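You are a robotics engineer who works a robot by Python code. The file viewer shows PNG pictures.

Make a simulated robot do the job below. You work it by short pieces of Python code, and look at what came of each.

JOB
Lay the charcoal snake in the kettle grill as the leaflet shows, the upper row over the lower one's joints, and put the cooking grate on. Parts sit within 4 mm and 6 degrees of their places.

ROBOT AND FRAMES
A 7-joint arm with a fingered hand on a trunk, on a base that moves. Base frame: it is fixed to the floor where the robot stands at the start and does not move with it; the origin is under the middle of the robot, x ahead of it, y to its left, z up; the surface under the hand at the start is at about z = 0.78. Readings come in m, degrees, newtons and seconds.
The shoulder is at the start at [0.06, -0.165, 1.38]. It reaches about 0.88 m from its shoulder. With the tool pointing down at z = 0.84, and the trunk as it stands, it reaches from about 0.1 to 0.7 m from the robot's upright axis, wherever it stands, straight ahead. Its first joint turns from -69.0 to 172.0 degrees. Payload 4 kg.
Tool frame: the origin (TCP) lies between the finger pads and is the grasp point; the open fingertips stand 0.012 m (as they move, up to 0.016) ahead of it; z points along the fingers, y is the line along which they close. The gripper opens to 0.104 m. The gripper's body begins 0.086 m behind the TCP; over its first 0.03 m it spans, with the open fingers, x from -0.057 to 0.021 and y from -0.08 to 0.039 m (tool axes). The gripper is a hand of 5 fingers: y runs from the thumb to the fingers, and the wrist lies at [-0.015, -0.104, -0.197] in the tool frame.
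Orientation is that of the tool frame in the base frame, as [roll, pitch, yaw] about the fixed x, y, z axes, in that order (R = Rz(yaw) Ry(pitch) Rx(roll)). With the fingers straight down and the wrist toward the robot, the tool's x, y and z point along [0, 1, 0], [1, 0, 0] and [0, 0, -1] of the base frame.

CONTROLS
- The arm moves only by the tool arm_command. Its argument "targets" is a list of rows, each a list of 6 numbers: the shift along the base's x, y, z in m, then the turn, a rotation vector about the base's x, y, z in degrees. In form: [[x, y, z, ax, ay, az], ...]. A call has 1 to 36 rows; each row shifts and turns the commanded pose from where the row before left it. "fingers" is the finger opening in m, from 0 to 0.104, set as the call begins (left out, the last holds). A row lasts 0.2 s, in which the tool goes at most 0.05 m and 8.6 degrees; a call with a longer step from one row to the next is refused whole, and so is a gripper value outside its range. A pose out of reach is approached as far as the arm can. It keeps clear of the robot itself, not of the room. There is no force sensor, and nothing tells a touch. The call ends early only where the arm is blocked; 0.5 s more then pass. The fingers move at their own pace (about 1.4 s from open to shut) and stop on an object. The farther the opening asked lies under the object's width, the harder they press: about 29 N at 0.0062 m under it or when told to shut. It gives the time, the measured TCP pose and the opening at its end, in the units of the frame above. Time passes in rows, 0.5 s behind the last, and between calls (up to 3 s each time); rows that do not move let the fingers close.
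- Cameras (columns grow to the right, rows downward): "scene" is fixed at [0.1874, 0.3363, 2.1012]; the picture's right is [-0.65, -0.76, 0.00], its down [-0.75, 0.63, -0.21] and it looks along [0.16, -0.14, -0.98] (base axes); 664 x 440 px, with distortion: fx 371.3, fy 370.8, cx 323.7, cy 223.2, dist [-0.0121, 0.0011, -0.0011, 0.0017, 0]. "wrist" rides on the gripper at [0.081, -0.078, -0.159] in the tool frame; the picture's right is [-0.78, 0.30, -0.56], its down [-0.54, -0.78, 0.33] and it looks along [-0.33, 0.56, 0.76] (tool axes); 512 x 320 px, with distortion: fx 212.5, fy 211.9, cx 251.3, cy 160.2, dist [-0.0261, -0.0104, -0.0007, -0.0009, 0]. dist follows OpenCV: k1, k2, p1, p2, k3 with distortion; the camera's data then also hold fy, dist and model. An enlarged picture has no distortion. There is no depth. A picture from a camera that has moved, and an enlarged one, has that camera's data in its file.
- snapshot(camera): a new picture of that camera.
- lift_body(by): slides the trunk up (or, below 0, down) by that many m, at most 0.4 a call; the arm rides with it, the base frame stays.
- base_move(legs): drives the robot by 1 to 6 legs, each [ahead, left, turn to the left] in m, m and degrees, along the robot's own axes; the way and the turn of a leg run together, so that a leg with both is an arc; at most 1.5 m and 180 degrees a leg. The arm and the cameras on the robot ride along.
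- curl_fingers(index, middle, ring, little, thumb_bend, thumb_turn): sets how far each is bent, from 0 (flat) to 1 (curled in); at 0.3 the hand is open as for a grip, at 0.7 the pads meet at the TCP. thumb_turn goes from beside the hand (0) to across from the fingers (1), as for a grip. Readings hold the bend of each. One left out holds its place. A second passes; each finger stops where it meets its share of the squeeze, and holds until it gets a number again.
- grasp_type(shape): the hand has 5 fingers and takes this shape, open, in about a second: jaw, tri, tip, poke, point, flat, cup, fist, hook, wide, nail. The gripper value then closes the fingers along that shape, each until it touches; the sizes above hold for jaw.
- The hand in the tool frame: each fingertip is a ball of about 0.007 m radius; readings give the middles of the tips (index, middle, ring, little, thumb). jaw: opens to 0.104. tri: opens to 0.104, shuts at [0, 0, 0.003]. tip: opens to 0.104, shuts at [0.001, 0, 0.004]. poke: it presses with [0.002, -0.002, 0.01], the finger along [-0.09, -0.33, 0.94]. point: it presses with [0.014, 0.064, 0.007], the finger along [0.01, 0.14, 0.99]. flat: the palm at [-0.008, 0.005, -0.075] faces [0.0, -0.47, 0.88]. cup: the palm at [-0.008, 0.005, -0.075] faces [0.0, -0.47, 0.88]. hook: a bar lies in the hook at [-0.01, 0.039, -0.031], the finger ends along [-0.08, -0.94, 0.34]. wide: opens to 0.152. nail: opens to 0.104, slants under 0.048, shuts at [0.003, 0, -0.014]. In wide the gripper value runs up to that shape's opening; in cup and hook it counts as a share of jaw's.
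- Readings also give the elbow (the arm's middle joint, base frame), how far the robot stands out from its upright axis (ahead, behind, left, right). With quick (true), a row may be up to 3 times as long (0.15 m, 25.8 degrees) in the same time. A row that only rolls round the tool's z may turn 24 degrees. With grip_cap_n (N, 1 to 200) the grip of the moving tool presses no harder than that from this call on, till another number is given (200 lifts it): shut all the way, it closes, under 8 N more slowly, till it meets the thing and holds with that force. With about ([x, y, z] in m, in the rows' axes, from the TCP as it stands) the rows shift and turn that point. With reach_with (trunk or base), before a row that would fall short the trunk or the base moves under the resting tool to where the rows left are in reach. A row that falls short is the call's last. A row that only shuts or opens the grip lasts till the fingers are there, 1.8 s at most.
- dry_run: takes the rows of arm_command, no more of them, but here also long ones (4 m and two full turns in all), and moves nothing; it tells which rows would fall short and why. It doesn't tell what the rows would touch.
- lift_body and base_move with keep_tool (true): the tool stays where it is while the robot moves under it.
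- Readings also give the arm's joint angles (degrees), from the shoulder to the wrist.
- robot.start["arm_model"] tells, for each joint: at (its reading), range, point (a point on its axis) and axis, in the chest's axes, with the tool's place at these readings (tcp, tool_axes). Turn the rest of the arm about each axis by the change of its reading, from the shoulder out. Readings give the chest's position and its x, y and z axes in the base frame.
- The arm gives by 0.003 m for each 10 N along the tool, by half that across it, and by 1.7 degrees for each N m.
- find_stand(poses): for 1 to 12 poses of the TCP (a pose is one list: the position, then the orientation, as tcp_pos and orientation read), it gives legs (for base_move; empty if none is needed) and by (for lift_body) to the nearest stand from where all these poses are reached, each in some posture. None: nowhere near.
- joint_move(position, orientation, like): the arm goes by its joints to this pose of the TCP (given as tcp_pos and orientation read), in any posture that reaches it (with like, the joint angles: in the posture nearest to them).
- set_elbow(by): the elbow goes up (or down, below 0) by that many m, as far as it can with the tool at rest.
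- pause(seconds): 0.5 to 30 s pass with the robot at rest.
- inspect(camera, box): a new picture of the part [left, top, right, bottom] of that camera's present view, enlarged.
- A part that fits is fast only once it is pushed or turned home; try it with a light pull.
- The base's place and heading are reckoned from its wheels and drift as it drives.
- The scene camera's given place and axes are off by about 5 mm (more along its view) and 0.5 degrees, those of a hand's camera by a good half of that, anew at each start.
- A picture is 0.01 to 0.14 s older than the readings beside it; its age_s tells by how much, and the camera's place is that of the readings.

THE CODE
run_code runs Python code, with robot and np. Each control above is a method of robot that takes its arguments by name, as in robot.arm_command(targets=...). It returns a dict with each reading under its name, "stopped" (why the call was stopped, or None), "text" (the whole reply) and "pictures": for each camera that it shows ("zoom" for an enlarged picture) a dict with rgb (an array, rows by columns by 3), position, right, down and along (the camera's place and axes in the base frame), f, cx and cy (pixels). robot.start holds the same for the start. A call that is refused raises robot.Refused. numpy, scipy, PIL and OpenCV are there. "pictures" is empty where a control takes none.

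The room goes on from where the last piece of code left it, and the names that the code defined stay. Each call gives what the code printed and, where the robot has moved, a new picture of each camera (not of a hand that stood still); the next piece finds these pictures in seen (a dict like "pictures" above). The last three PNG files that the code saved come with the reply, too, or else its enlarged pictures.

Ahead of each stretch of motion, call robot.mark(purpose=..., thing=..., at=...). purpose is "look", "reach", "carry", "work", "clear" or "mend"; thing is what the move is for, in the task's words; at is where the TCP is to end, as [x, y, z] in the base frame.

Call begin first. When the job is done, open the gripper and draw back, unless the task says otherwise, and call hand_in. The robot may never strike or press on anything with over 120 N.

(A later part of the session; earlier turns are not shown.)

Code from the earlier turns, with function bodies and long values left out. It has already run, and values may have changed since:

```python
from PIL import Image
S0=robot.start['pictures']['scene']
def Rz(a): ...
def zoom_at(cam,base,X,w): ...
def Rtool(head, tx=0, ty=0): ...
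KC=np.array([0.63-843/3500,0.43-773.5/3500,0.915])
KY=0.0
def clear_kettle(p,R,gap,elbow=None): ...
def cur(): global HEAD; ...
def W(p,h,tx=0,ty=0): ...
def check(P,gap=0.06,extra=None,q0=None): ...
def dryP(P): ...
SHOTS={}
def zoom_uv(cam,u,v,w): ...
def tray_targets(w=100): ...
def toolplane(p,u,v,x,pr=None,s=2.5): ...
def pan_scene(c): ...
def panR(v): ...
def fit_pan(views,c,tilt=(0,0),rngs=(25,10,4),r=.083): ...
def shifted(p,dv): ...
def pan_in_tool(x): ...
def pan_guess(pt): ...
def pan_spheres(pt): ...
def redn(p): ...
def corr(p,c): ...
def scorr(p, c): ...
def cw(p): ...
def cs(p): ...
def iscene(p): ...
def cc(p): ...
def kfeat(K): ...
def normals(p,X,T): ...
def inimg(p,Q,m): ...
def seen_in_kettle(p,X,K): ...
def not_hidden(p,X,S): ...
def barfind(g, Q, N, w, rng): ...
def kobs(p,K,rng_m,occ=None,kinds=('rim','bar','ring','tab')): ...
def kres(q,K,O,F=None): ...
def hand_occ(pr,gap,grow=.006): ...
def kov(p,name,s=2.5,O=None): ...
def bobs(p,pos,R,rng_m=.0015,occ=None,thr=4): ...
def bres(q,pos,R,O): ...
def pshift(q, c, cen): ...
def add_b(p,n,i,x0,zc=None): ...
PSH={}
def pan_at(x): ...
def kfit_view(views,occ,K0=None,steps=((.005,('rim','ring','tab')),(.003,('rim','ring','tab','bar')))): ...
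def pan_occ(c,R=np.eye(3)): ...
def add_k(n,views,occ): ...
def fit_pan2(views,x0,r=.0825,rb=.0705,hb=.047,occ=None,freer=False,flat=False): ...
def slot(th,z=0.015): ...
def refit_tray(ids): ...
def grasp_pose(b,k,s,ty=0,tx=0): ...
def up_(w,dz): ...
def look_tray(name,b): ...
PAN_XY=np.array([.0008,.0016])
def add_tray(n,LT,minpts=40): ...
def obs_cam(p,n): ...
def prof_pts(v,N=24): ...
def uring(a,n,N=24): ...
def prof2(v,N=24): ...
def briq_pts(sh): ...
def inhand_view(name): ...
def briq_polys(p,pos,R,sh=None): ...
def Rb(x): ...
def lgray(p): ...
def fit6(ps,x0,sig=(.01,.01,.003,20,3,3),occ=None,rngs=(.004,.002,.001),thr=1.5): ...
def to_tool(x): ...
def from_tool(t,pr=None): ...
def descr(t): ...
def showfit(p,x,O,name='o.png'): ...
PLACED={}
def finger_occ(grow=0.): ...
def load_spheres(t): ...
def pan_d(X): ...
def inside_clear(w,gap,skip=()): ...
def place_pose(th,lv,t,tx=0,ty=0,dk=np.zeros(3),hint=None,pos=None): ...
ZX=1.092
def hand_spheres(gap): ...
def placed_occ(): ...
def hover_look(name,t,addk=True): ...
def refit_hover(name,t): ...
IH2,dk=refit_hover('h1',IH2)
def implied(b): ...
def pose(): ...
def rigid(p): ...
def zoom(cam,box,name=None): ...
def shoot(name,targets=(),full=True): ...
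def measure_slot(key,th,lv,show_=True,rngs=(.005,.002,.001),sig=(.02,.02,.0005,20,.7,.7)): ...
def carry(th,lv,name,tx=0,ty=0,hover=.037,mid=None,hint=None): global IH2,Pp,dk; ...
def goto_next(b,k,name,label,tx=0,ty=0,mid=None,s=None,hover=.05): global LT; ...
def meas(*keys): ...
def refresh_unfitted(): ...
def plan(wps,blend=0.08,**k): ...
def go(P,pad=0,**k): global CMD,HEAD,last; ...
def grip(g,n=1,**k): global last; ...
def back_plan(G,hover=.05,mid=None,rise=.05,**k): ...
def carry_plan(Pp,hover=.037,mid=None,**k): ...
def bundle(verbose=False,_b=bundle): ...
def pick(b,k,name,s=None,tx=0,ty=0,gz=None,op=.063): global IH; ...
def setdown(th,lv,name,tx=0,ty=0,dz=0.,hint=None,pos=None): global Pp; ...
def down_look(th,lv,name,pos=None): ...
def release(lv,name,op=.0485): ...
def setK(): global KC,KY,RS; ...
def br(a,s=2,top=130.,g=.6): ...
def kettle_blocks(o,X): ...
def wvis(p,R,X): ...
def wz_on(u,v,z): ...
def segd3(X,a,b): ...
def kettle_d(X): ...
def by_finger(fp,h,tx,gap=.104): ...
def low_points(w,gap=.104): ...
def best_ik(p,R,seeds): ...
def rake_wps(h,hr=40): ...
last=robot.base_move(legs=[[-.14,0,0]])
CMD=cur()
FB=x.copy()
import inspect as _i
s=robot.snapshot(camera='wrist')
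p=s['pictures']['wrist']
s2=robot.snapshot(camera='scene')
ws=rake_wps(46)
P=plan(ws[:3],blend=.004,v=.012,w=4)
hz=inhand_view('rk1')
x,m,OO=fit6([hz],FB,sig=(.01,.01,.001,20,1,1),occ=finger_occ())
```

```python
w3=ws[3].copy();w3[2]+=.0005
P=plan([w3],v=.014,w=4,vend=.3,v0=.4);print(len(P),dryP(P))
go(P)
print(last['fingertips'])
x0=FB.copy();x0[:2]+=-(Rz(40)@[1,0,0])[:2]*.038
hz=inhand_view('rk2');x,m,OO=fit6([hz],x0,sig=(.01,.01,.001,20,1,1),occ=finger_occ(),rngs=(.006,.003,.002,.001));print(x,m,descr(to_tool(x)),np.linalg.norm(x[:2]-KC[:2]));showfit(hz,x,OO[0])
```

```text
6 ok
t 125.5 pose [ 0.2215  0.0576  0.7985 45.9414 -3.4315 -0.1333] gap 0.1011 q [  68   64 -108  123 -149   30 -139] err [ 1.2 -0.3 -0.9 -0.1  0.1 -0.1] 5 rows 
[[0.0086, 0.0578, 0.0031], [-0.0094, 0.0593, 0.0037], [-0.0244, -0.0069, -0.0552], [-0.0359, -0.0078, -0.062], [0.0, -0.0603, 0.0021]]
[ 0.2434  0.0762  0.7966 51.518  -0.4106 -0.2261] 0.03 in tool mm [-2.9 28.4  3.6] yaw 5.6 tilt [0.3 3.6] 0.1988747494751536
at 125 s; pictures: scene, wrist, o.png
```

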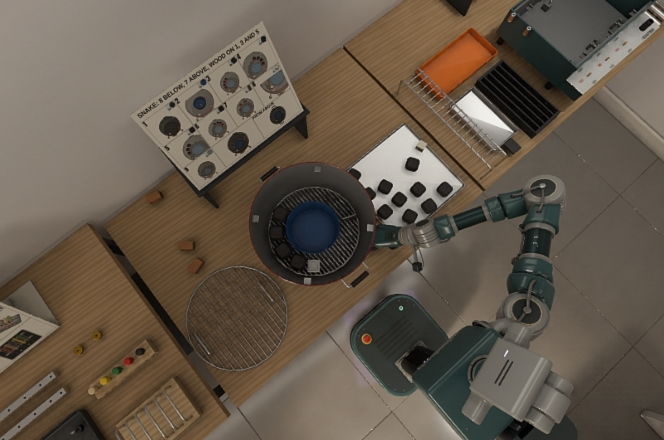

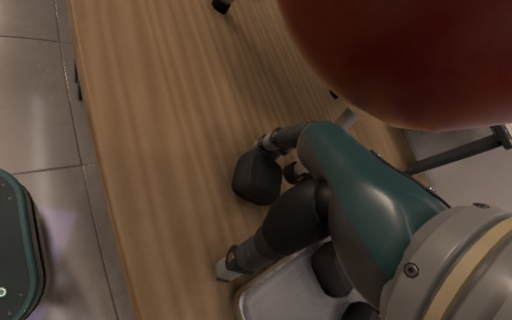

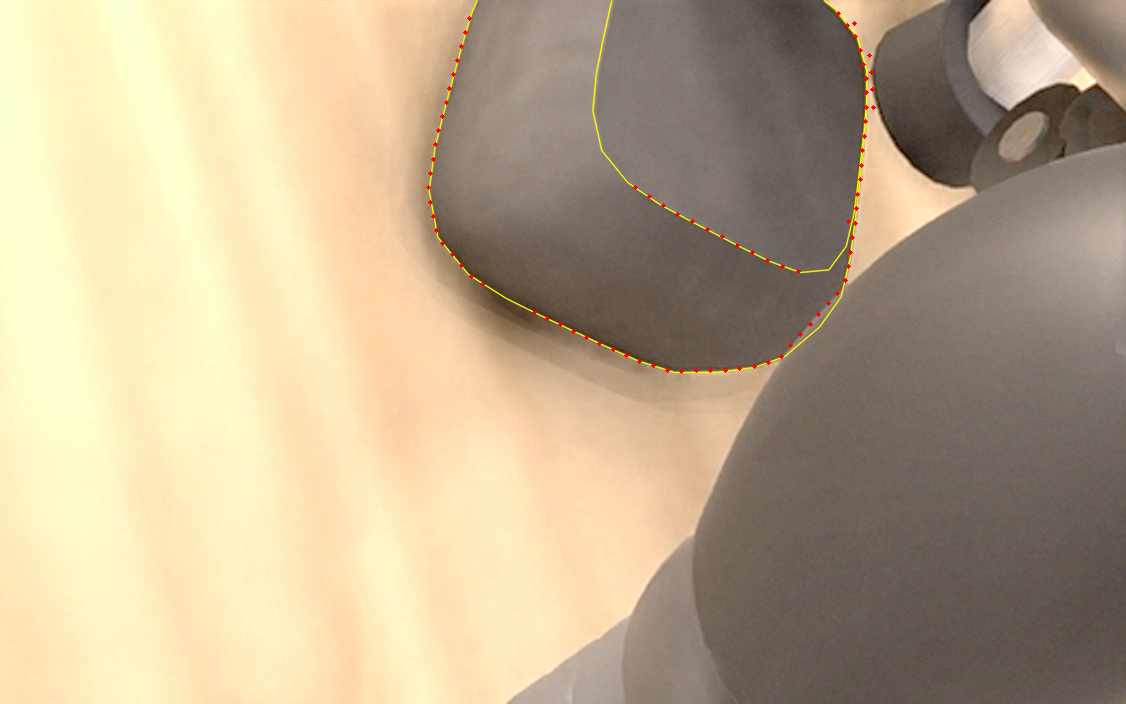

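```python
FB=x.copy()
meas('L1','L2','L3','L4')
z=zoom_at('scene',S0,KC+[0,0,.06],170)
print(kfit_view([z],None))
```

```text
L1 radial -0.5 along(+ = toward the start) 1.1 z -0.3 yaw 0.7 tilt 0.1,0.3 res 0.08 n 74,60
L2 radial 1.3 along(+ = toward the start) 1.9 z -0.3 yaw 2.7 tilt 0.2,0.1 res 0.08 n 81,60
L3 radial 1.0 along(+ = toward the start) 2.6 z -0.4 yaw -1.3 tilt -0.0,0.1 res 0.08 n 84,60
L4 radial -0.3 along(+ = toward the start) 0.0 z -0.5 yaw -0.3 tilt 0.1,0.3 res 0.1 n 93,60
({'x': np.float64(0.39069872330867567), 'y': np.float64(0.2100300133763216), 'z': np.float64(0.9179677952970979), 'yaw': np.float64(0.17291081064456143), 'ring': np.float64(0.14534838486544469), 'pitch': np.float64(0.01200124284301119), 'rimr': np.float64(0.1830875292454981), 'rimz': np.float64(0.1254919965615308), 'rho': 0.002, 'tabr': np.float64(0.1602674399715894), 'tabz': np.float64(0.10451328440604685)}, array([0.1, 0.1, 0.4]), np.float64(0.11), 341)
at 125 s; pictures: slot.png
```

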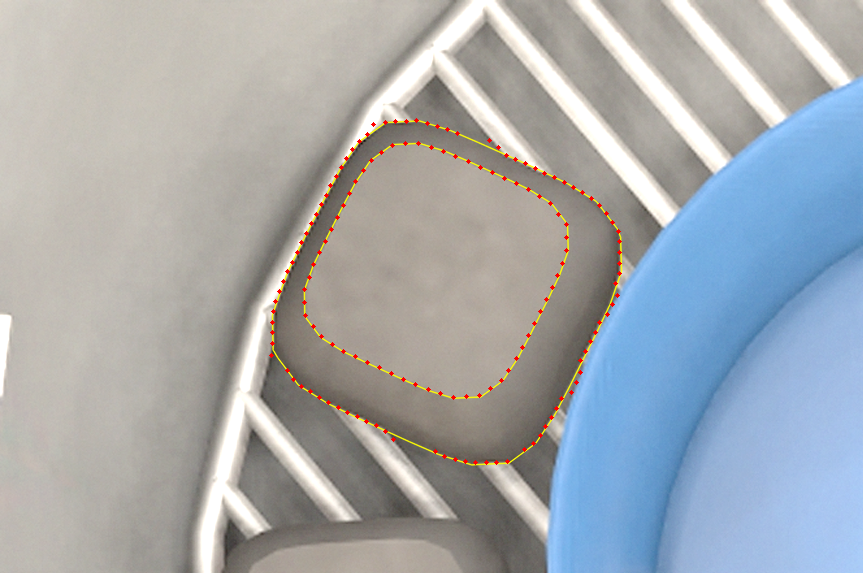

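```python
GZ=.0075;SO=.007
for tx in (0,-3.5,-7):
    h=FB[3];G=W(FB[:3]+[0,0,GZ]+Rz(h)@[0,SO,0],h,tx)
    print(tx,np.round(G,4),[low_points(G,g) for g in (.104,.08,.063,.046)])
tx=-3.5;G=W(FB[:3]+[0,0,GZ]+Rz(h)@[0,SO,0],h,tx)
P=plan([G],v=.012,w=4);print(dryP(P),[low_points(w) for w in P])
S=hand_spheres(.104);w=ws[2];X=S[:,:3]@Rtool(*w[3:]).T+w[:3];d=kettle_d(X)-S[:,3];print([(i,np.round(S[i],3),round(d[i],4)) for i in np.argsort(d)[:6]])
print(robot.start['arm_model'])
```

```text
0 [ 0.2379  0.0805  0.8041 51.518   0.      0.    ] [(np.float64(0.0121), np.float64(0.0252), np.float64(0.0126)), (np.float64(0.0121), np.float64(0.016), np.float64(0.0126)), (np.float64(0.0121), np.float64(0.0075), np.float64(0.0126)), (np.float64(0.0121), np.float64(-0.0009), np.float64(0.0126))]
-3.5 [ 0.2379  0.0805  0.8041 51.518  -3.5     0.    ] [(np.float64(0.0084), np.float64(0.0261), np.float64(0.0168)), (np.float64(0.0092), np.float64(0.0157), np.float64(0.0168)), (np.float64(0.0097), np.float64(0.0072), np.float64(0.0168)), (np.float64(0.0102), np.float64(-0.0012), np.float64(0.0168))]
-7 [ 0.2379  0.0805  0.8041 51.518  -7.      0.    ] [(np.float64(0.0048), np.float64(0.0262), np.float64(0.0213)), (np.float64(0.0063), np.float64(0.0153), np.float64(0.0213)), (np.float64(0.0073), np.float64(0.0068), np.float64(0.0213)), (np.float64(0.0084), np.float64(-0.0016), np.float64(0.0213))]
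ok [(np.float64(0.0036), np.float64(-0.0016), np.float64(0.0284)), (np.float64(0.0046), np.float64(0.0048), np.float64(0.0294)), (np.float64(0.0064), np.float64(0.0156), np.float64(0.0297)), (np.float64(0.0077), np.float64(0.0237), np.float64(0.0215)), (np.float64(0.0084), np.float64(0.0261), np.float64(0.0168))]
[(np.int64(47), array([-0.018,  0.018, -0.09 ,  0.021]), np.float64(0.0083)), (np.int64(42), array([ 0.002,  0.018, -0.09 ,  0.021]), np.float64(0.0087)), (np.int64(52), array([-0.038,  0.018, -0.09 ,  0.021]), np.float64(0.0098)), (np.int64(35), array([-0.042,  0.028, -0.084,  0.013]), np.float64(0.0126)), (np.int64(28), array([-0.026,  0.028, -0.078,  0.013]), np.float64(0.0136)), (np.int64(26), array([-0.009,  0.035, -0.068,  0.011]), np.float64(0.0137))]
{'at': [46.31, 60.37, -51.01, 136.94, -138.35, 88.37, -116.19], 'range': [[-66.0, 170.0], [-23.0, 147.0], [-147.0, 147.0], [2.0, 144.0], [-164.0, 164.0], [-115.0, 115.0], [-172.0, 172.0]], 'point': [[0.0575, -0.0909, 0.0003], [0.0575, -0.1609, 0.0005], [0.094, -0.2497, -0.034], [0.1977, -0.4491, -0.1147], [0.2539, -0.3634, -0.095], [0.3341, -0.168, -0.0429], [0.3673, -0.1682, -0.0867]], 'axis': [[0.0, -1.0, 0.003], [-0.6894, -0.0021, -0.7243], [0.3581, -0.8703, -0.3382], [0.1397, -0.3082, 0.941], [0.3688, 0.8982, 0.2395], [-0.7151, 0.4387, -0.5442], [0.604, -0.0039, -0.797]], 'slides': [False, False, False, False, False, False, False], 'tcp': [0.4391, -0.154, -0.2399], 'tool_axes': [[0.0, 1.0, -0.0049], [1.0, 0.0, 0.0028], [0.0028, -0.0049, -1.0]]}
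at 125 s; pictures: scene, wrist
```

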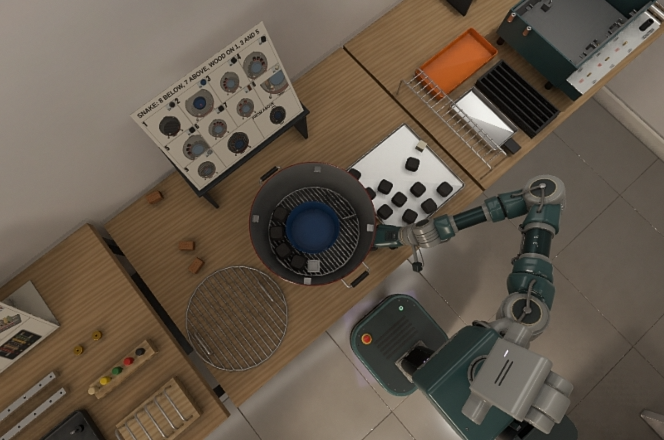

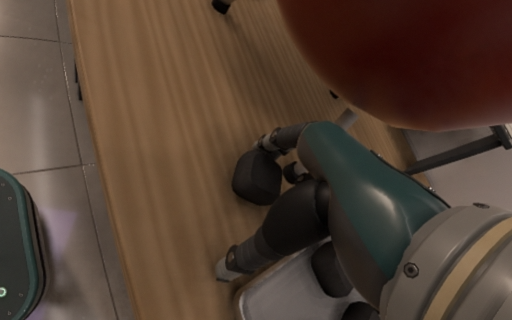

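```python
robot.mark(purpose='mend',thing='fallen briquette, grip it anew',at=list(G[:3]))
go(P)
grip(0.03,1,grip_cap_n=9)
hz=inhand_view('FBg');x,m,OO=fit6([hz],FB,sig=(.01,.01,.0008,20,2,2),occ=finger_occ());IH=to_tool(x);print(x,descr(IH),m,len(OO[0][0]));showfit(hz,x,OO[0])
print(last['text'])
```

```text
t 126.5 pose [ 0.2387  0.0808  0.8044 51.3019 -3.4362  0.1928] gap 0.1011 q [  72   59 -111  118 -142   27 -146] err [ 0.7  0.3  0.3 -0.2  0.1  0.2] 4 rows 
t 128.4 gap 0.0409 err [ 0.8 -0.9 -0.2 -0.2  0.   0.1] tips [0.0091, 0.0224, 0.0034] [-0.0075, 0.0239, 0.0038] [0.0006, -0.0345, 0.0035] 
[ 0.2424  0.0718  0.7967 55.0668 -0.132  -0.0647] in tool mm [-7.7 -4.3  6.9] yaw 3.8 tilt [0.3 3.5] 0.03 50
clock: 128.4
tcp_pos: [0.2387, 0.0795, 0.8036]
orientation: [176.5, -0.1, 141.3]
finger_gap: 0.0409
shape: tri
bend: [0.58, 0.57, 0.98, 1.0, 0.52, 1.0]
fingertips: [[0.0091, 0.0224, 0.0034], [-0.0075, 0.0239, 0.0038], [-0.0248, -0.0075, -0.0607], [-0.0348, -0.008, -0.0659], [0.0006, -0.0345, 0.0035]]
joint angles: [72.3, 58.8, -110.9, 118.2, -141.6, 26.8, -145.5]
elbow: [0.0542, -0.2735, 1.1409]
joints allow a turn about the tool's z of: [30.0, -10.0]
trunk travel left (down, up): [-0.704, 0.206]
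robot x, y, heading: [-0.1866, 0.1735, 0.2]
stands out: [0.488, 0.24, 0.24, 0.523]
chest position: [-0.1869, 0.1696, 1.2093]
chest axes: [[1.0, 0.0014, -0.002], [-0.0014, 1.0, 0.0029], [0.002, -0.0029, 1.0]]
at 128 s; pictures: scene, wrist, o.png
```

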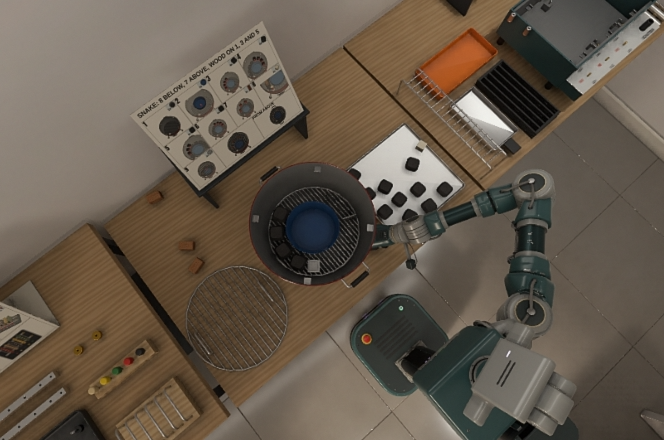

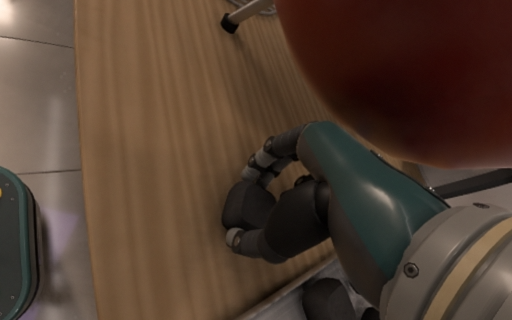

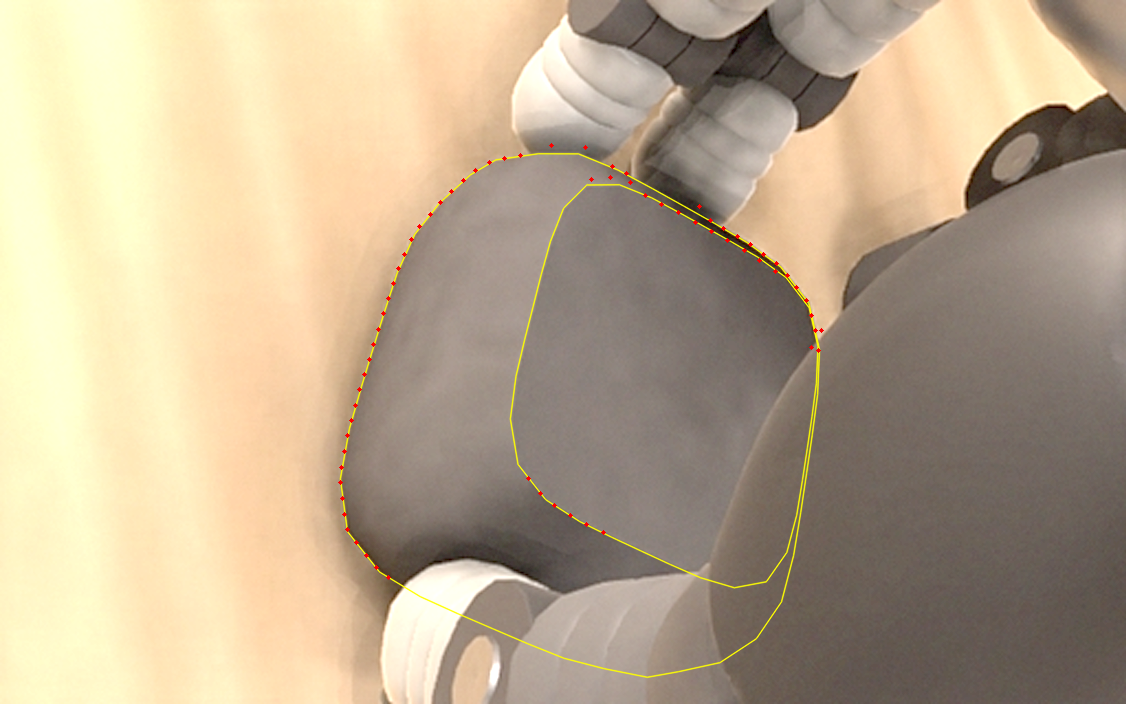

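```python
for k,d in SHOTS.items():
    r=d['r']
    if r['finger_gap']<.05: print(k,r['clock'],r['finger_gap'],r['fingertips'][0],r['fingertips'][1],r['fingertips'][4])
Pp=place_pose(-5,0,IH,-3.5,0);print(Pp,inside_clear(Pp,.046),inside_clear(Pp,.0485))
for k in PSH: print(k,np.round(PSH[k][:3]*1e3,1),end='; ')
```

```text
s2 8.8 0.0483 [0.0086, 0.0306, 0.0043] [-0.0088, 0.0306, 0.0026] [-0.0005, -0.0321, 0.0028]
s3 10.5 0.0377 [0.009, 0.0265, 0.0037] [-0.0081, 0.0269, 0.0044] [-0.0006, -0.0286, 0.0036]
s4 14.5 0.0 [0.0081, 0.0046, 0.0028] [-0.0089, 0.0045, 0.0042] [0.0002, -0.0073, 0.0021]
s5 15.6 0.0 [0.0077, 0.0066, 0.0038] [-0.0078, 0.0047, 0.0042] [0.0014, -0.0058, 0.0015]
s6 17.9 0.0 [0.0074, 0.0062, 0.0036] [-0.0078, 0.0047, 0.0042] [0.0008, -0.0049, 0.0016]
s7 24.5 0.0 [0.0075, 0.0054, 0.0041] [-0.0093, 0.0051, 0.0033] [0.0002, -0.0056, 0.0018]
s8 27.3 0.0 [0.0081, 0.0032, 0.0026] [-0.0093, 0.0023, 0.0028] [0.0007, -0.0086, 0.0027]
s9 29.7 0.0 [0.0063, 0.0038, 0.0029] [-0.0099, 0.0027, 0.0028] [-0.0009, -0.0092, 0.0026]
g1 38.4 0.0446 [0.0077, 0.0288, 0.0042] [-0.0088, 0.0291, 0.004] [-0.0003, -0.0291, 0.0034]
h1 42.9 0.0417 [0.0085, 0.029, 0.0043] [-0.0088, 0.0291, 0.004] [0.0005, -0.0295, 0.0024]
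d1 44.0 0.0418 [0.0085, 0.029, 0.0043] [-0.0088, 0.0291, 0.004] [0.0005, -0.0295, 0.0024]
p2g 52.3 0.0421 [0.0077, 0.027, 0.004] [-0.008, 0.0266, 0.0041] [0.0002, -0.0311, 0.0026]
hL2 56.7 0.0403 [0.0088, 0.0271, 0.0036] [-0.0091, 0.0261, 0.0044] [0.0009, -0.0313, 0.0031]
dL2 57.9 0.0406 [0.0088, 0.0271, 0.0036] [-0.0091, 0.0261, 0.0044] [0.0009, -0.0313, 0.0031]
rL2 59.4 0.0498 [0.0086, 0.0316, 0.0042] [-0.0082, 0.0318, 0.0039] [-0.0002, -0.0347, 0.0033]
p3 63.7 0.0498 [0.0086, 0.0316, 0.0042] [-0.0082, 0.0318, 0.0039] [-0.0002, -0.0347, 0.0033]
p3g 66.2 0.0427 [0.0089, 0.0268, 0.0044] [-0.0089, 0.0264, 0.0037] [0.0008, -0.0321, 0.0034]
hL3 70.7 0.0422 [0.0089, 0.0268, 0.0044] [-0.0086, 0.0256, 0.0034] [-0.0016, -0.0319, 0.0025]
dL3 72.0 0.0422 [0.0089, 0.0268, 0.0044] [-0.0086, 0.0256, 0.0034] [-0.0001, -0.0319, 0.003]
rL3 73.4 0.0499 [0.0083, 0.0305, 0.0038] [-0.0087, 0.0292, 0.0038] [0.0008, -0.0361, 0.003]
p4g 81.0 0.0417 [0.0092, 0.0274, 0.0031] [-0.009, 0.0282, 0.0047] [0.0001, -0.03, 0.0035]
hL4 86.3 0.0391 [0.0093, 0.0268, 0.0035] [-0.009, 0.0282, 0.0047] [0.0001, -0.03, 0.0035]
dL4 87.5 0.0391 [0.0093, 0.0268, 0.0035] [-0.009, 0.0282, 0.0047] [0.0001, -0.03, 0.0035]
p5 94.0 0.0482 [0.0089, 0.0309, 0.0038] [-0.0087, 0.0321, 0.0046] [0.0003, -0.0334, 0.0032]
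p5g 96.6 0.0417 [0.009, 0.0277, 0.0033] [-0.0092, 0.028, 0.0042] [0.0001, -0.0303, 0.003]
hL5 100.8 0.0277 [0.0088, 0.022, 0.0054] [-0.009, 0.022, 0.0037] [0.0005, -0.0238, 0.0034]
dL5 102.7 0.0277 [0.0088, 0.022, 0.0054] [-0.009, 0.022, 0.0037] [0.0005, -0.0238, 0.0034]
f1 110.8 0.0475 [0.0086, 0.0319, 0.0054] [-0.0093, 0.0319, 0.0043] [0.0, -0.0332, 0.0026]
FBg 128.4 0.0409 [0.0091, 0.0224, 0.0034] [-0.0075, 0.0239, 0.0038] [0.0006, -0.0345, 0.0035]
[  0.5132   0.1944   0.9399 -98.6277  -3.5      0.    ] {'pan': np.float64(10.4), 'kettle': np.float64(14.0), 'L4': np.float64(6.8)} {'pan': np.float64(10.4), 'kettle': np.float64(13.8), 'L4': np.float64(6.2)}
w0 [ 0.7  0.2 -0.6]; s1 [ 0.5 -0.3  0.9]; s7 [-0.   0.7  1.8]; s8 [-0.5  0.6  0.5]; p1 [-0.1 -0.8 -1.2]; h1 [-0.  -0.7 -0.1]; p2 [-1.1 -0.3 -0.2]; hL2 [0.6 0.9 0.1]; p3 [ 0.6  0.2 -0.3]; hL3 [ 0.1  0.3 -0.3]; p4 [ 0.7 -0.4 -0.7]; hL4 [-0.2  0.1  0. ]; p5 [-0.3 -0.4 -0.4]; hL5 [-0.4  0.3  0.1];
at 128 s; pictures: none, as the robot has not moved
```

```python
def held(): return 0.036<last['finger_gap']<0.05
c=CMD
wp=[W([.213,.053,.828],50,-3.5),W([.195,-.005,.91],25,-3.5),W([.25,-.06,1.005],-35,-3.5)]
P=plan(wp,blend=.04,v=.036,w=7.5);ck=check(P,.046,load_spheres(IH));r=dryP(P);print(len(P),ck,r)
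print([round(clear_kettle(w[:3],Rtool(*w[3:]),.046)[0],3) for w in P])
if r=='ok' and ck[0]>.012:
    robot.mark(purpose='carry',thing='briquette, lower row 5',at=list(Pp[:3]))
    go(P);print(held(),last['chest position'])
    hz=inhand_view('FBu');x,m,OO=fit6([hz],from_tool(IH),sig=(.003,.003,.002,5,3,3),occ=finger_occ());IH=to_tool(x);print(descr(IH),m,len(OO[0][0]));showfit(hz,x,OO[0])
```

```text
15 (np.float64(0.0167), 52, 0) ok
[np.float64(0.017), np.float64(0.028), np.float64(0.044), np.float64(0.052), np.float64(0.06), np.float64(0.064), np.float64(0.067), np.float64(0.071), np.float64(0.075), np.float64(0.079), np.float64(0.083), np.float64(0.089), np.float64(0.096), np.float64(0.103), np.float64(0.103)]
t 131.6 pose [  0.2512  -0.0606   1.0047 -34.8503  -3.1568  -0.0058] gap 0.041 q [  83   67  -88  138 -134   99  -78] err [ 1.2 -0.6 -0.3  0.1  0.3 -0. ] 14 rows 
True [-0.1856, 0.1694, 1.22]
in tool mm [-7.7 -4.6  7.1] yaw 4.0 tilt [-0.6  3.7] 0.04 55
at 132 s; pictures: scene, wrist, o.png
```

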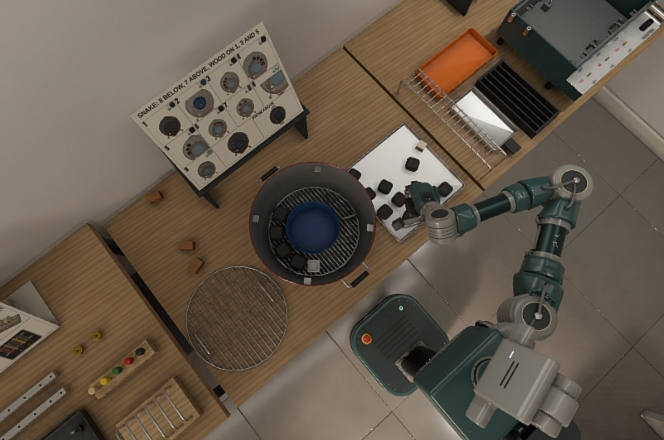

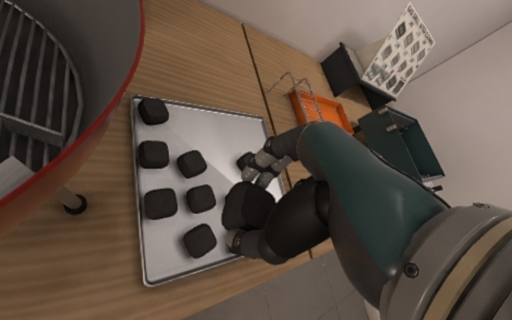

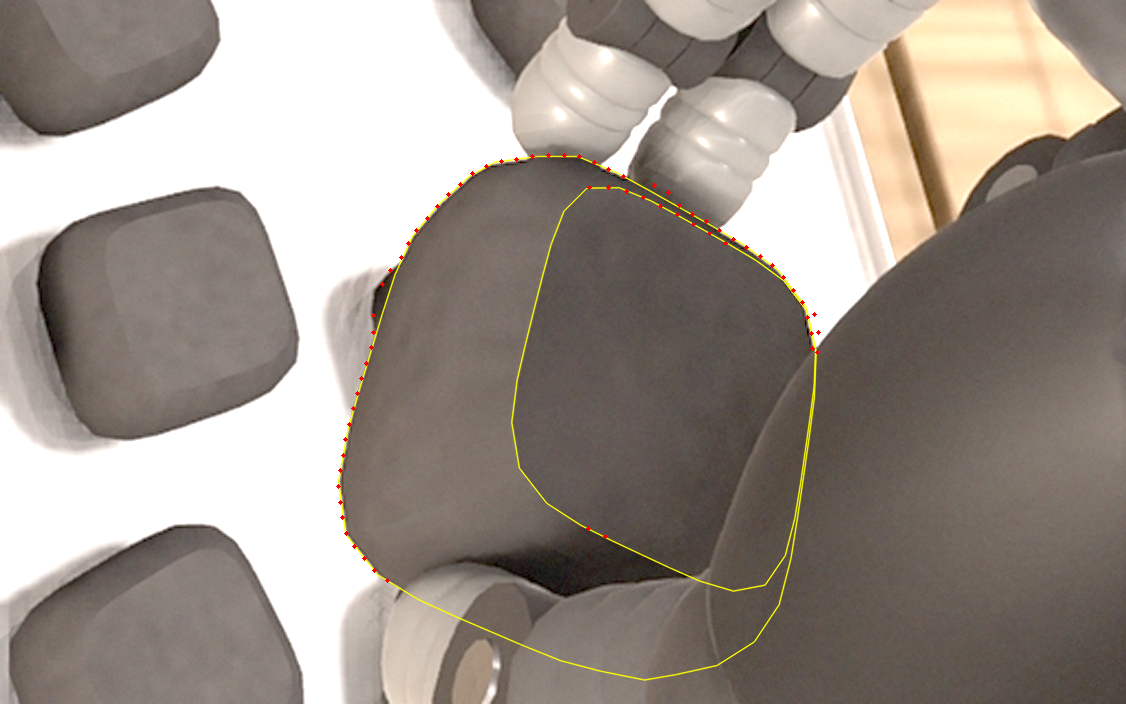

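```python
last=robot.lift_body(by=0.088);print(last['stopped'],last['chest position'],last['finger_gap'])
last=robot.base_move(legs=[[0.137,0,0]]);print(last['stopped'],last['chest position'],last['robot x, y, heading'],last['finger_gap'])
CMD=cur();print(CMD,last['clock'])
Pp=place_pose(-5,0,IH,-3.5,0)
e=np.r_[Pp[:2]-KC[:2]];e=-e/np.linalg.norm(e)*.012
P=plan([np.r_[Pp[:2]+e,ZX+.008,Pp[3:]],up_(Pp,.037)],blend=.075);print(len(P),check(P,.046,load_spheres(IH)),dryP(P))
```

```text
None [-0.186, 0.1688, 1.297] 0.04
None [-0.0513, 0.1696, 1.2981] [-0.0513, 0.1736, 0.0] 0.0386
[  0.3877  -0.0606   1.0923 -34.7615  -3.2249  -0.0102] 135.8
13 (np.float64(0.0253), 'load', 12) ok
at 136 s; pictures: scene, wrist
```

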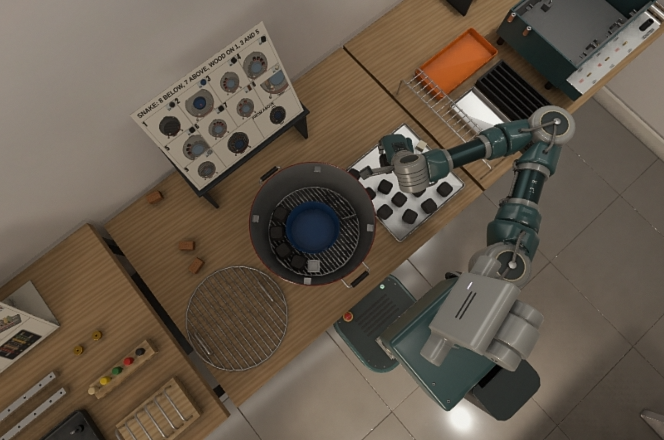

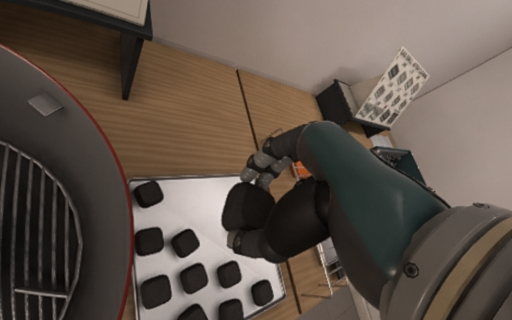

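```python
print(last['fingertips'])
hz=inhand_view('FBv');x,m,OO=fit6([hz],from_tool(IH),sig=(.003,.003,.002,5,3,3),occ=finger_occ());IH=to_tool(x);print(descr(IH),m,len(OO[0][0]));showfit(hz,x,OO[0])
LT=look_tray('q5',None)
tiles=[zoom_uv('wrist',u,v,170) for u in (85,) for v in (53,160,267)]
print(kfit_view(tiles,np.r_[hand_occ(pose(),.046),pan_occ(KC+np.r_[PAN_XY,.051])])[1:])
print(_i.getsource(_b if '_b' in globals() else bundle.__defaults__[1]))
```

```text
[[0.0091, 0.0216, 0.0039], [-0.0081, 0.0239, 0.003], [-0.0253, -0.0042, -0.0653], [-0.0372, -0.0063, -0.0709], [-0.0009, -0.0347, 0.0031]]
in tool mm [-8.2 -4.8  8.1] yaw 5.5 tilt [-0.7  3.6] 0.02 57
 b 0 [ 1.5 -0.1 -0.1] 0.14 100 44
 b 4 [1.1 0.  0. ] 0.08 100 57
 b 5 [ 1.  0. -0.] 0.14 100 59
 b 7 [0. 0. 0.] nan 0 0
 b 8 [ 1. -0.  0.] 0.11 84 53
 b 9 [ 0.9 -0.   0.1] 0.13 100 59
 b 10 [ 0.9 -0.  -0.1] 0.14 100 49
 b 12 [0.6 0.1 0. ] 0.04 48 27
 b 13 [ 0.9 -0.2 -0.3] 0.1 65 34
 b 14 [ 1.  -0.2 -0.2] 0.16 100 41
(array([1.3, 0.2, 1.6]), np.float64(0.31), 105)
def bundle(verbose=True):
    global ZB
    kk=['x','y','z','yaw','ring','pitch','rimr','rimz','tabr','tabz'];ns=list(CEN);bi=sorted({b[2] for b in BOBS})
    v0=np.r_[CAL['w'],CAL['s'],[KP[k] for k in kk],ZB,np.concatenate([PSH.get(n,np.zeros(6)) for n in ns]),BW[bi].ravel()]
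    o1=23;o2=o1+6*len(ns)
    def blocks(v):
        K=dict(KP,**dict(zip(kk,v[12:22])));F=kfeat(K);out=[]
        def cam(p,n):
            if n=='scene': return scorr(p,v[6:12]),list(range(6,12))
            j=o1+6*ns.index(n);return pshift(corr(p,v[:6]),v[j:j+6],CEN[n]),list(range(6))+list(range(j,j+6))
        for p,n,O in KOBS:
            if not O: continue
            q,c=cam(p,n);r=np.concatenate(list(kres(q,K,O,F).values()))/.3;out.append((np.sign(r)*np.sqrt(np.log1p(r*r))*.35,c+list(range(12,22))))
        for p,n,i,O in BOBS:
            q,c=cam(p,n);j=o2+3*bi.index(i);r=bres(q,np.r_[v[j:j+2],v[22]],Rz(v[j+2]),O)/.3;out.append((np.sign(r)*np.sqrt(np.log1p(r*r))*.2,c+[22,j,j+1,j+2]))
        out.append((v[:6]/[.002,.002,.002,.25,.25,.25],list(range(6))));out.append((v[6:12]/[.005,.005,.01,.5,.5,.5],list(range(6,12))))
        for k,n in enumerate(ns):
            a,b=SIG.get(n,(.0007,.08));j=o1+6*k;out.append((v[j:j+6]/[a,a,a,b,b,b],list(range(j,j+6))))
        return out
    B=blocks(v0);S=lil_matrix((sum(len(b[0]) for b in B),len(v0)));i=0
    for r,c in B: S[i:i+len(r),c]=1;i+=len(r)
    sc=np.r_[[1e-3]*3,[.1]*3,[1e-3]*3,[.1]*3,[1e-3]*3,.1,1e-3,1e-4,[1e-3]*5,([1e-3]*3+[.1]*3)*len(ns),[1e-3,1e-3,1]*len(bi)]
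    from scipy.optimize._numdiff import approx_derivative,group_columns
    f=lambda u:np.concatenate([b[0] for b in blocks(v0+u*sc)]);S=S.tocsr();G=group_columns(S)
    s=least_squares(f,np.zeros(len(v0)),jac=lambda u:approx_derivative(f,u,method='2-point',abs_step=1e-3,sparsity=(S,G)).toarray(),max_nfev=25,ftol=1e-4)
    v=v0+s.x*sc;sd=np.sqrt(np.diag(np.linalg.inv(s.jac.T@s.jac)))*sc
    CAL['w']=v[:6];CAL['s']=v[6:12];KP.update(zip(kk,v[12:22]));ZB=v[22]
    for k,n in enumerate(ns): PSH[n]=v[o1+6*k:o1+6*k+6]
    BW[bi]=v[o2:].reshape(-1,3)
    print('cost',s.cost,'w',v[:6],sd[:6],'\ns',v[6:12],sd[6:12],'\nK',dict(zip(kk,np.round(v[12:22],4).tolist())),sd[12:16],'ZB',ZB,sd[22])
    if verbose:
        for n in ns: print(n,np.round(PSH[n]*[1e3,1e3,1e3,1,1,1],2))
at 136 s; pictures: o.png
```

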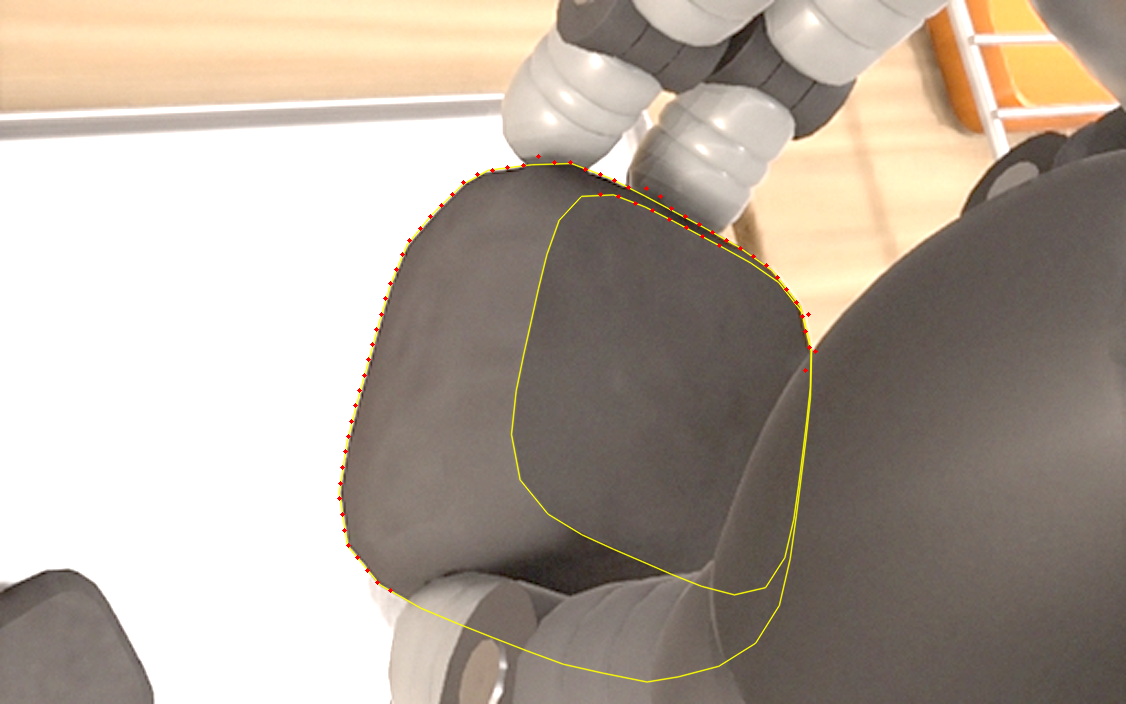

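```python
def at_hover(name):
    global IH2,dk
    if not held(): print('LOST');return False
    IH2,dk=hover_look('h'+name,IH);bundle(False);setK()
    IH2,dk=refit_hover('h'+name,IH2);print('PSH',PSH['h'+name][:3]*1e3);return held()
def carry(th,lv,name,tx=0,ty=0,hover=.037,mid=None,hint=None,**k):
    global Pp
    Pp=place_pose(th,lv,IH,tx,ty,hint=hint);P=carry_plan(Pp,hover,mid,**k);r=dryP(P);ck=check(P,.046,load_spheres(IH));print(len(P),ck,r,inside_clear(Pp,.05))
    if r!='ok' or ck[0]<.006: return False
    robot.mark(purpose='carry',thing=f'briquette, {"upper" if lv else "lower"} row {name[1]}',at=list(Pp[:3]))
    go(P,pad=1)
    if last['stopped']: return False
    return at_hover(name)
Pp=place_pose(-5,0,IH,-3.5,0)
P=plan([np.r_[Pp[:2]+e,ZX+.008,Pp[3:]],up_(Pp,.037)],blend=.075);ck=check(P,.046,load_spheres(IH));r=dryP(P);print(len(P),ck,r)
if r=='ok' and ck[0]>.01:
    robot.mark(purpose='carry',thing='briquette, lower row 5',at=list(Pp[:3]))
    go(P,pad=1);print(at_hover('L5b'),last['fingertips'])
```

```text
13 (np.float64(0.0246), 'load', 3) ok
t 139.1 pose [   0.5132    0.1958    0.979  -100.4445   -3.4084    0.1391] gap 0.04 q [  82   -5 -103   54 -104  113  -21] err [-0.3  2.1  0.8 -0.1  0.1  0.1] 13 rows 
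was in tool mm [-8.2 -4.8  8.1] yaw 5.5 tilt [-0.7  3.6]
now in tool mm [-7.7 -5.2  7.7] yaw 4.1 tilt [-0.6  3.4] 0.04 58
kettle offset mm [1.1 1.8 0.5] 0.06 79
cal w [-1.54 -1.69 -2.17  0.1   0.25  0.07] K [0.3908 0.2099 0.9175 0.7999]
in tool mm [-7.6 -5.1  7.6] yaw 4.1 tilt [-0.6  3.4] 0.04 kettle [0.9 1.6 0.5] 0.07 79
PSH [-0.3383 -0.3256  0.2295]
True [[0.0091, 0.0216, 0.0039], [-0.009, 0.0236, 0.0038], [-0.0253, -0.0042, -0.0653], [-0.0372, -0.0063, -0.0709], [-0.0002, -0.0346, 0.0024]]
at 139 s; pictures: scene, wrist, o.png
```

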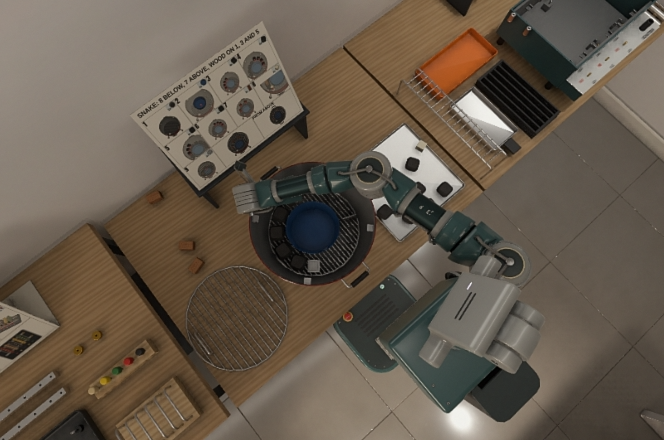

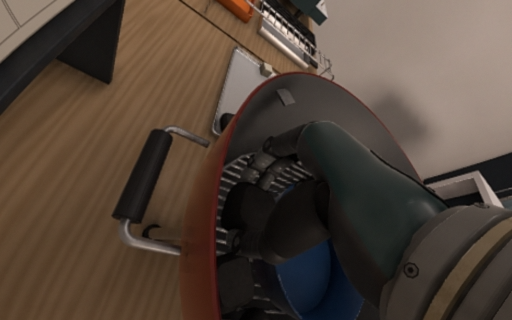

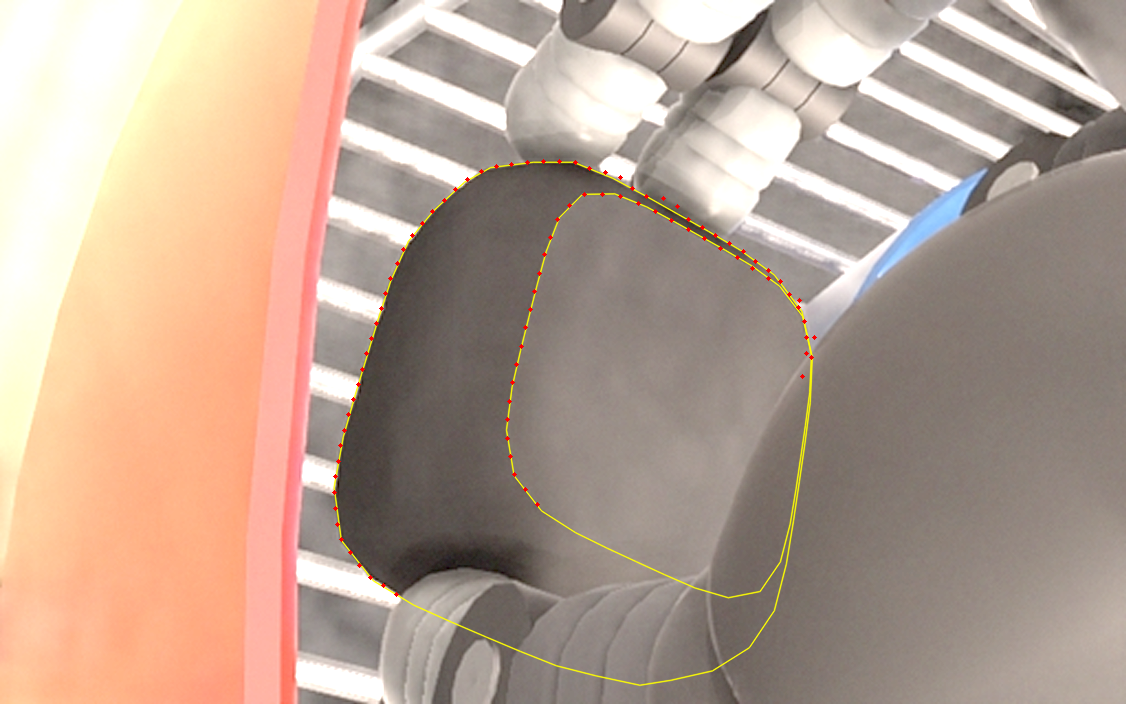

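```python
DRIFT=np.array([.001,0,0])
def setdown(th,lv,name,tx=0,ty=0,dz=0.,hint=None,pos=None,kd=.25):
    global Pp
    if not held(): print('LOST');return False
    Pp=place_pose(th,lv,IH2,tx,ty,dk=DRIFT+(dk-DRIFT)*kd,hint=hint,pos=pos);Pp[2]+=dz;c=CMD
    print('delta',np.round((Pp-c)*[1e3,1e3,1e3,1,1,1],1),inside_clear(Pp,.0485))
    P=plan([np.r_[Pp[:2],c[2]-.005,Pp[3:]],Pp],blend=.004,v=.016,vend=.2,v0=.2);r=dryP(P)
    if r!='ok': print(r);return False
    go(P)
    if last['stopped']: return False
    return down_look(th,lv,name,pos)
setdown(-5,0,'L5b',-3.5,0);print(last['fingertips'])
```

```text
delta [  0.6   0.4 -37.5   1.4   0.    0. ] {'pan': np.float64(11.2), 'kettle': np.float64(13.5), 'L4': np.float64(7.2)}
t 140.3 pose [  0.5134   0.1963   0.9405 -98.8334  -3.4174  -0.038 ] gap 0.04 q [  76   -6 -102   50 -110  111  -24] err [-0.7  2.2 -0.2  0.1  0.1 -0. ] 4 rows 
by readings: radial, along, z [-0.   1.9 -0. ]  by kettle in view [-1.  -0.2 -0.5] 0.09 105
[[0.0091, 0.0216, 0.0039], [-0.009, 0.0236, 0.0038], [-0.0253, -0.0042, -0.0653], [-0.0372, -0.0063, -0.0709], [-0.0002, -0.0346, 0.0024]]
at 140 s; pictures: scene, wrist, o.png
```

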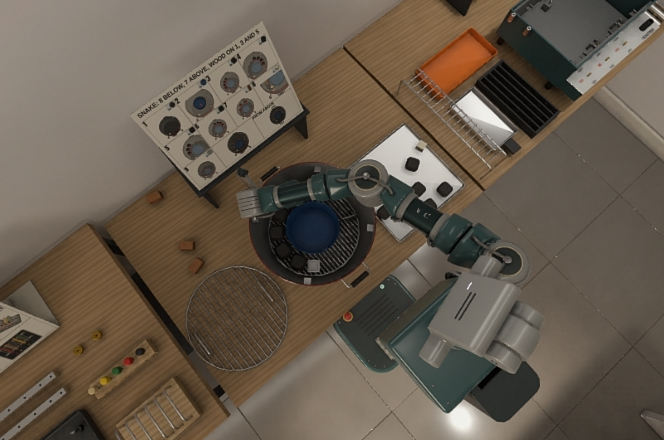

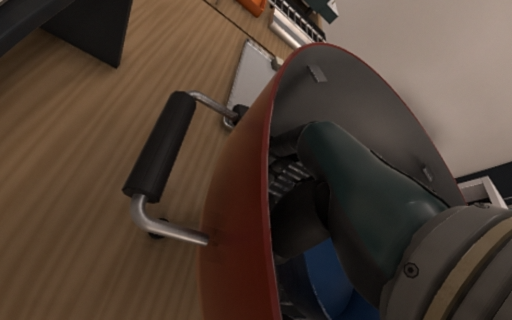

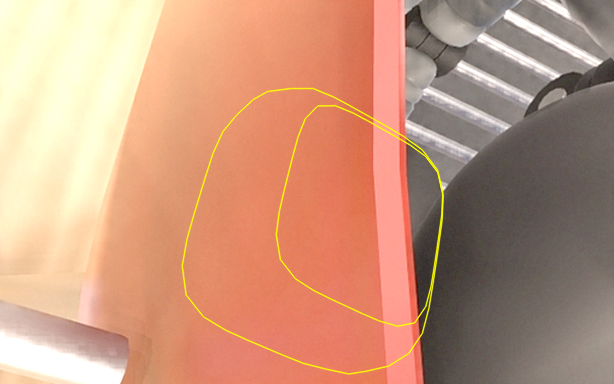

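```python
release(0,'L5',.0475)
PLACED['L5']=np.r_[slot(-5,.01515),-5+KY,0,0]
G=grasp_pose(7,-2,SO);P=back_plan(G,.05);print(G,len(P),check(P,.051),dryP(P));print(np.round(P[:6],3))
```

```text
t 141.4 gap 0.0492 err [-0.4  1.6  0.2 -0.   0.1  0. ] tips [0.0091, 0.0297, 0.0033] [-0.0088, 0.0295, 0.0048] [0.0003, -0.0369, 0.0029] 
[   0.3703   -0.2436    0.8074 -149.131     0.        0.    ] 19 (np.float64(0.0135), 10, 0) ok
[[   0.514    0.195    0.941  -98.874   -3.483   -0.008]
 [   0.514    0.195    0.967  -98.874   -3.483   -0.008]
 [   0.513    0.195    1.011  -98.966   -3.477   -0.008]
 [   0.509    0.195    1.056  -99.637   -3.431   -0.007]
 [   0.496    0.181    1.094 -102.458   -3.235   -0.007]
 [   0.482    0.139    1.1   -106.737   -2.938   -0.006]]
at 142 s; pictures: scene, wrist
```

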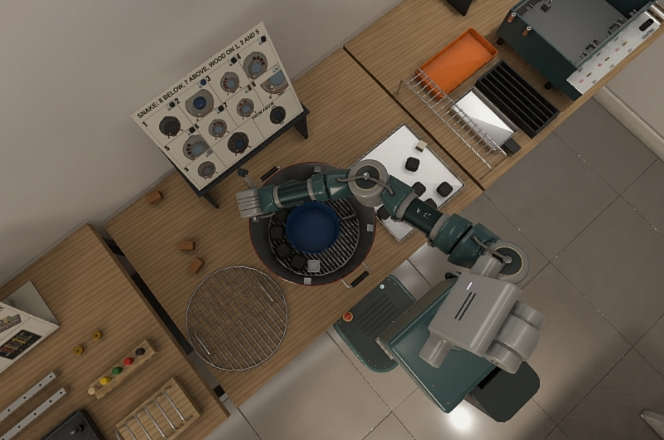

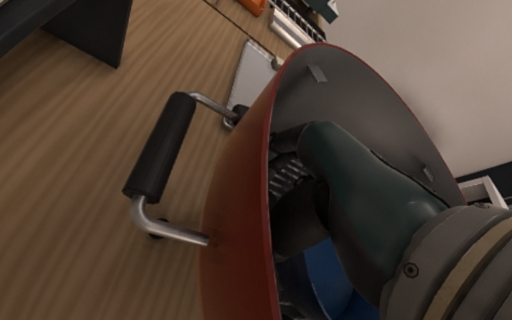

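```python
goto_next(7,-2,'p6','lower row 6');meas('L4','L5');print(last['fingertips'])
```

```text
19 (np.float64(0.0135), 10, 0) ok
t 146.4 pose [   0.3695   -0.241     0.8575 -149.0706    0.1661   -0.133 ] gap 0.0475 q [  86   54 -127   80  -88   86   -5] err [-0.7  2.7  0.1  0.1  0.2 -0.1] 19 rows 
 b 5 [-0.7  2.   0.2] 0.02 41 26
 b 7 [-0.6  1.4  0. ] 0.02 81 36
 b 8 [ -0.4   0.3 -12.5] 0.39 34 11
 b 9 [-1.   1.9  0.1] 0.04 37 17
 b 10 [-0.9  1.5  0.1] 0.02 25 0
 b 12 [0. 0. 0.] nan 0 0
 b 13 [0. 0. 0.] nan 0 0
 b 14 [0. 0. 0.] nan 0 0
cal w [-1.71 -1.78 -2.3   0.1   0.24  0.08] K [0.3909 0.2101 0.9176 0.8   ]
PSH [ 0.2946 -0.7596 -0.2525]
L4 radial -0.4 along(+ = toward the start) 0.0 z -0.5 yaw -0.3 tilt 0.1,0.3 res 0.1 n 85,60
L5 radial -0.4 along(+ = toward the start) -2.5 z -0.2 yaw -2.8 tilt 0.3,0.4 res 0.1 n 82,60
[[0.0094, 0.0294, 0.0047], [-0.0088, 0.0295, 0.0048], [-0.0244, -0.0079, -0.056], [-0.0375, -0.0093, -0.0623], [-0.0007, -0.0331, 0.0031]]
at 146 s; pictures: scene, wrist, slot.png
```

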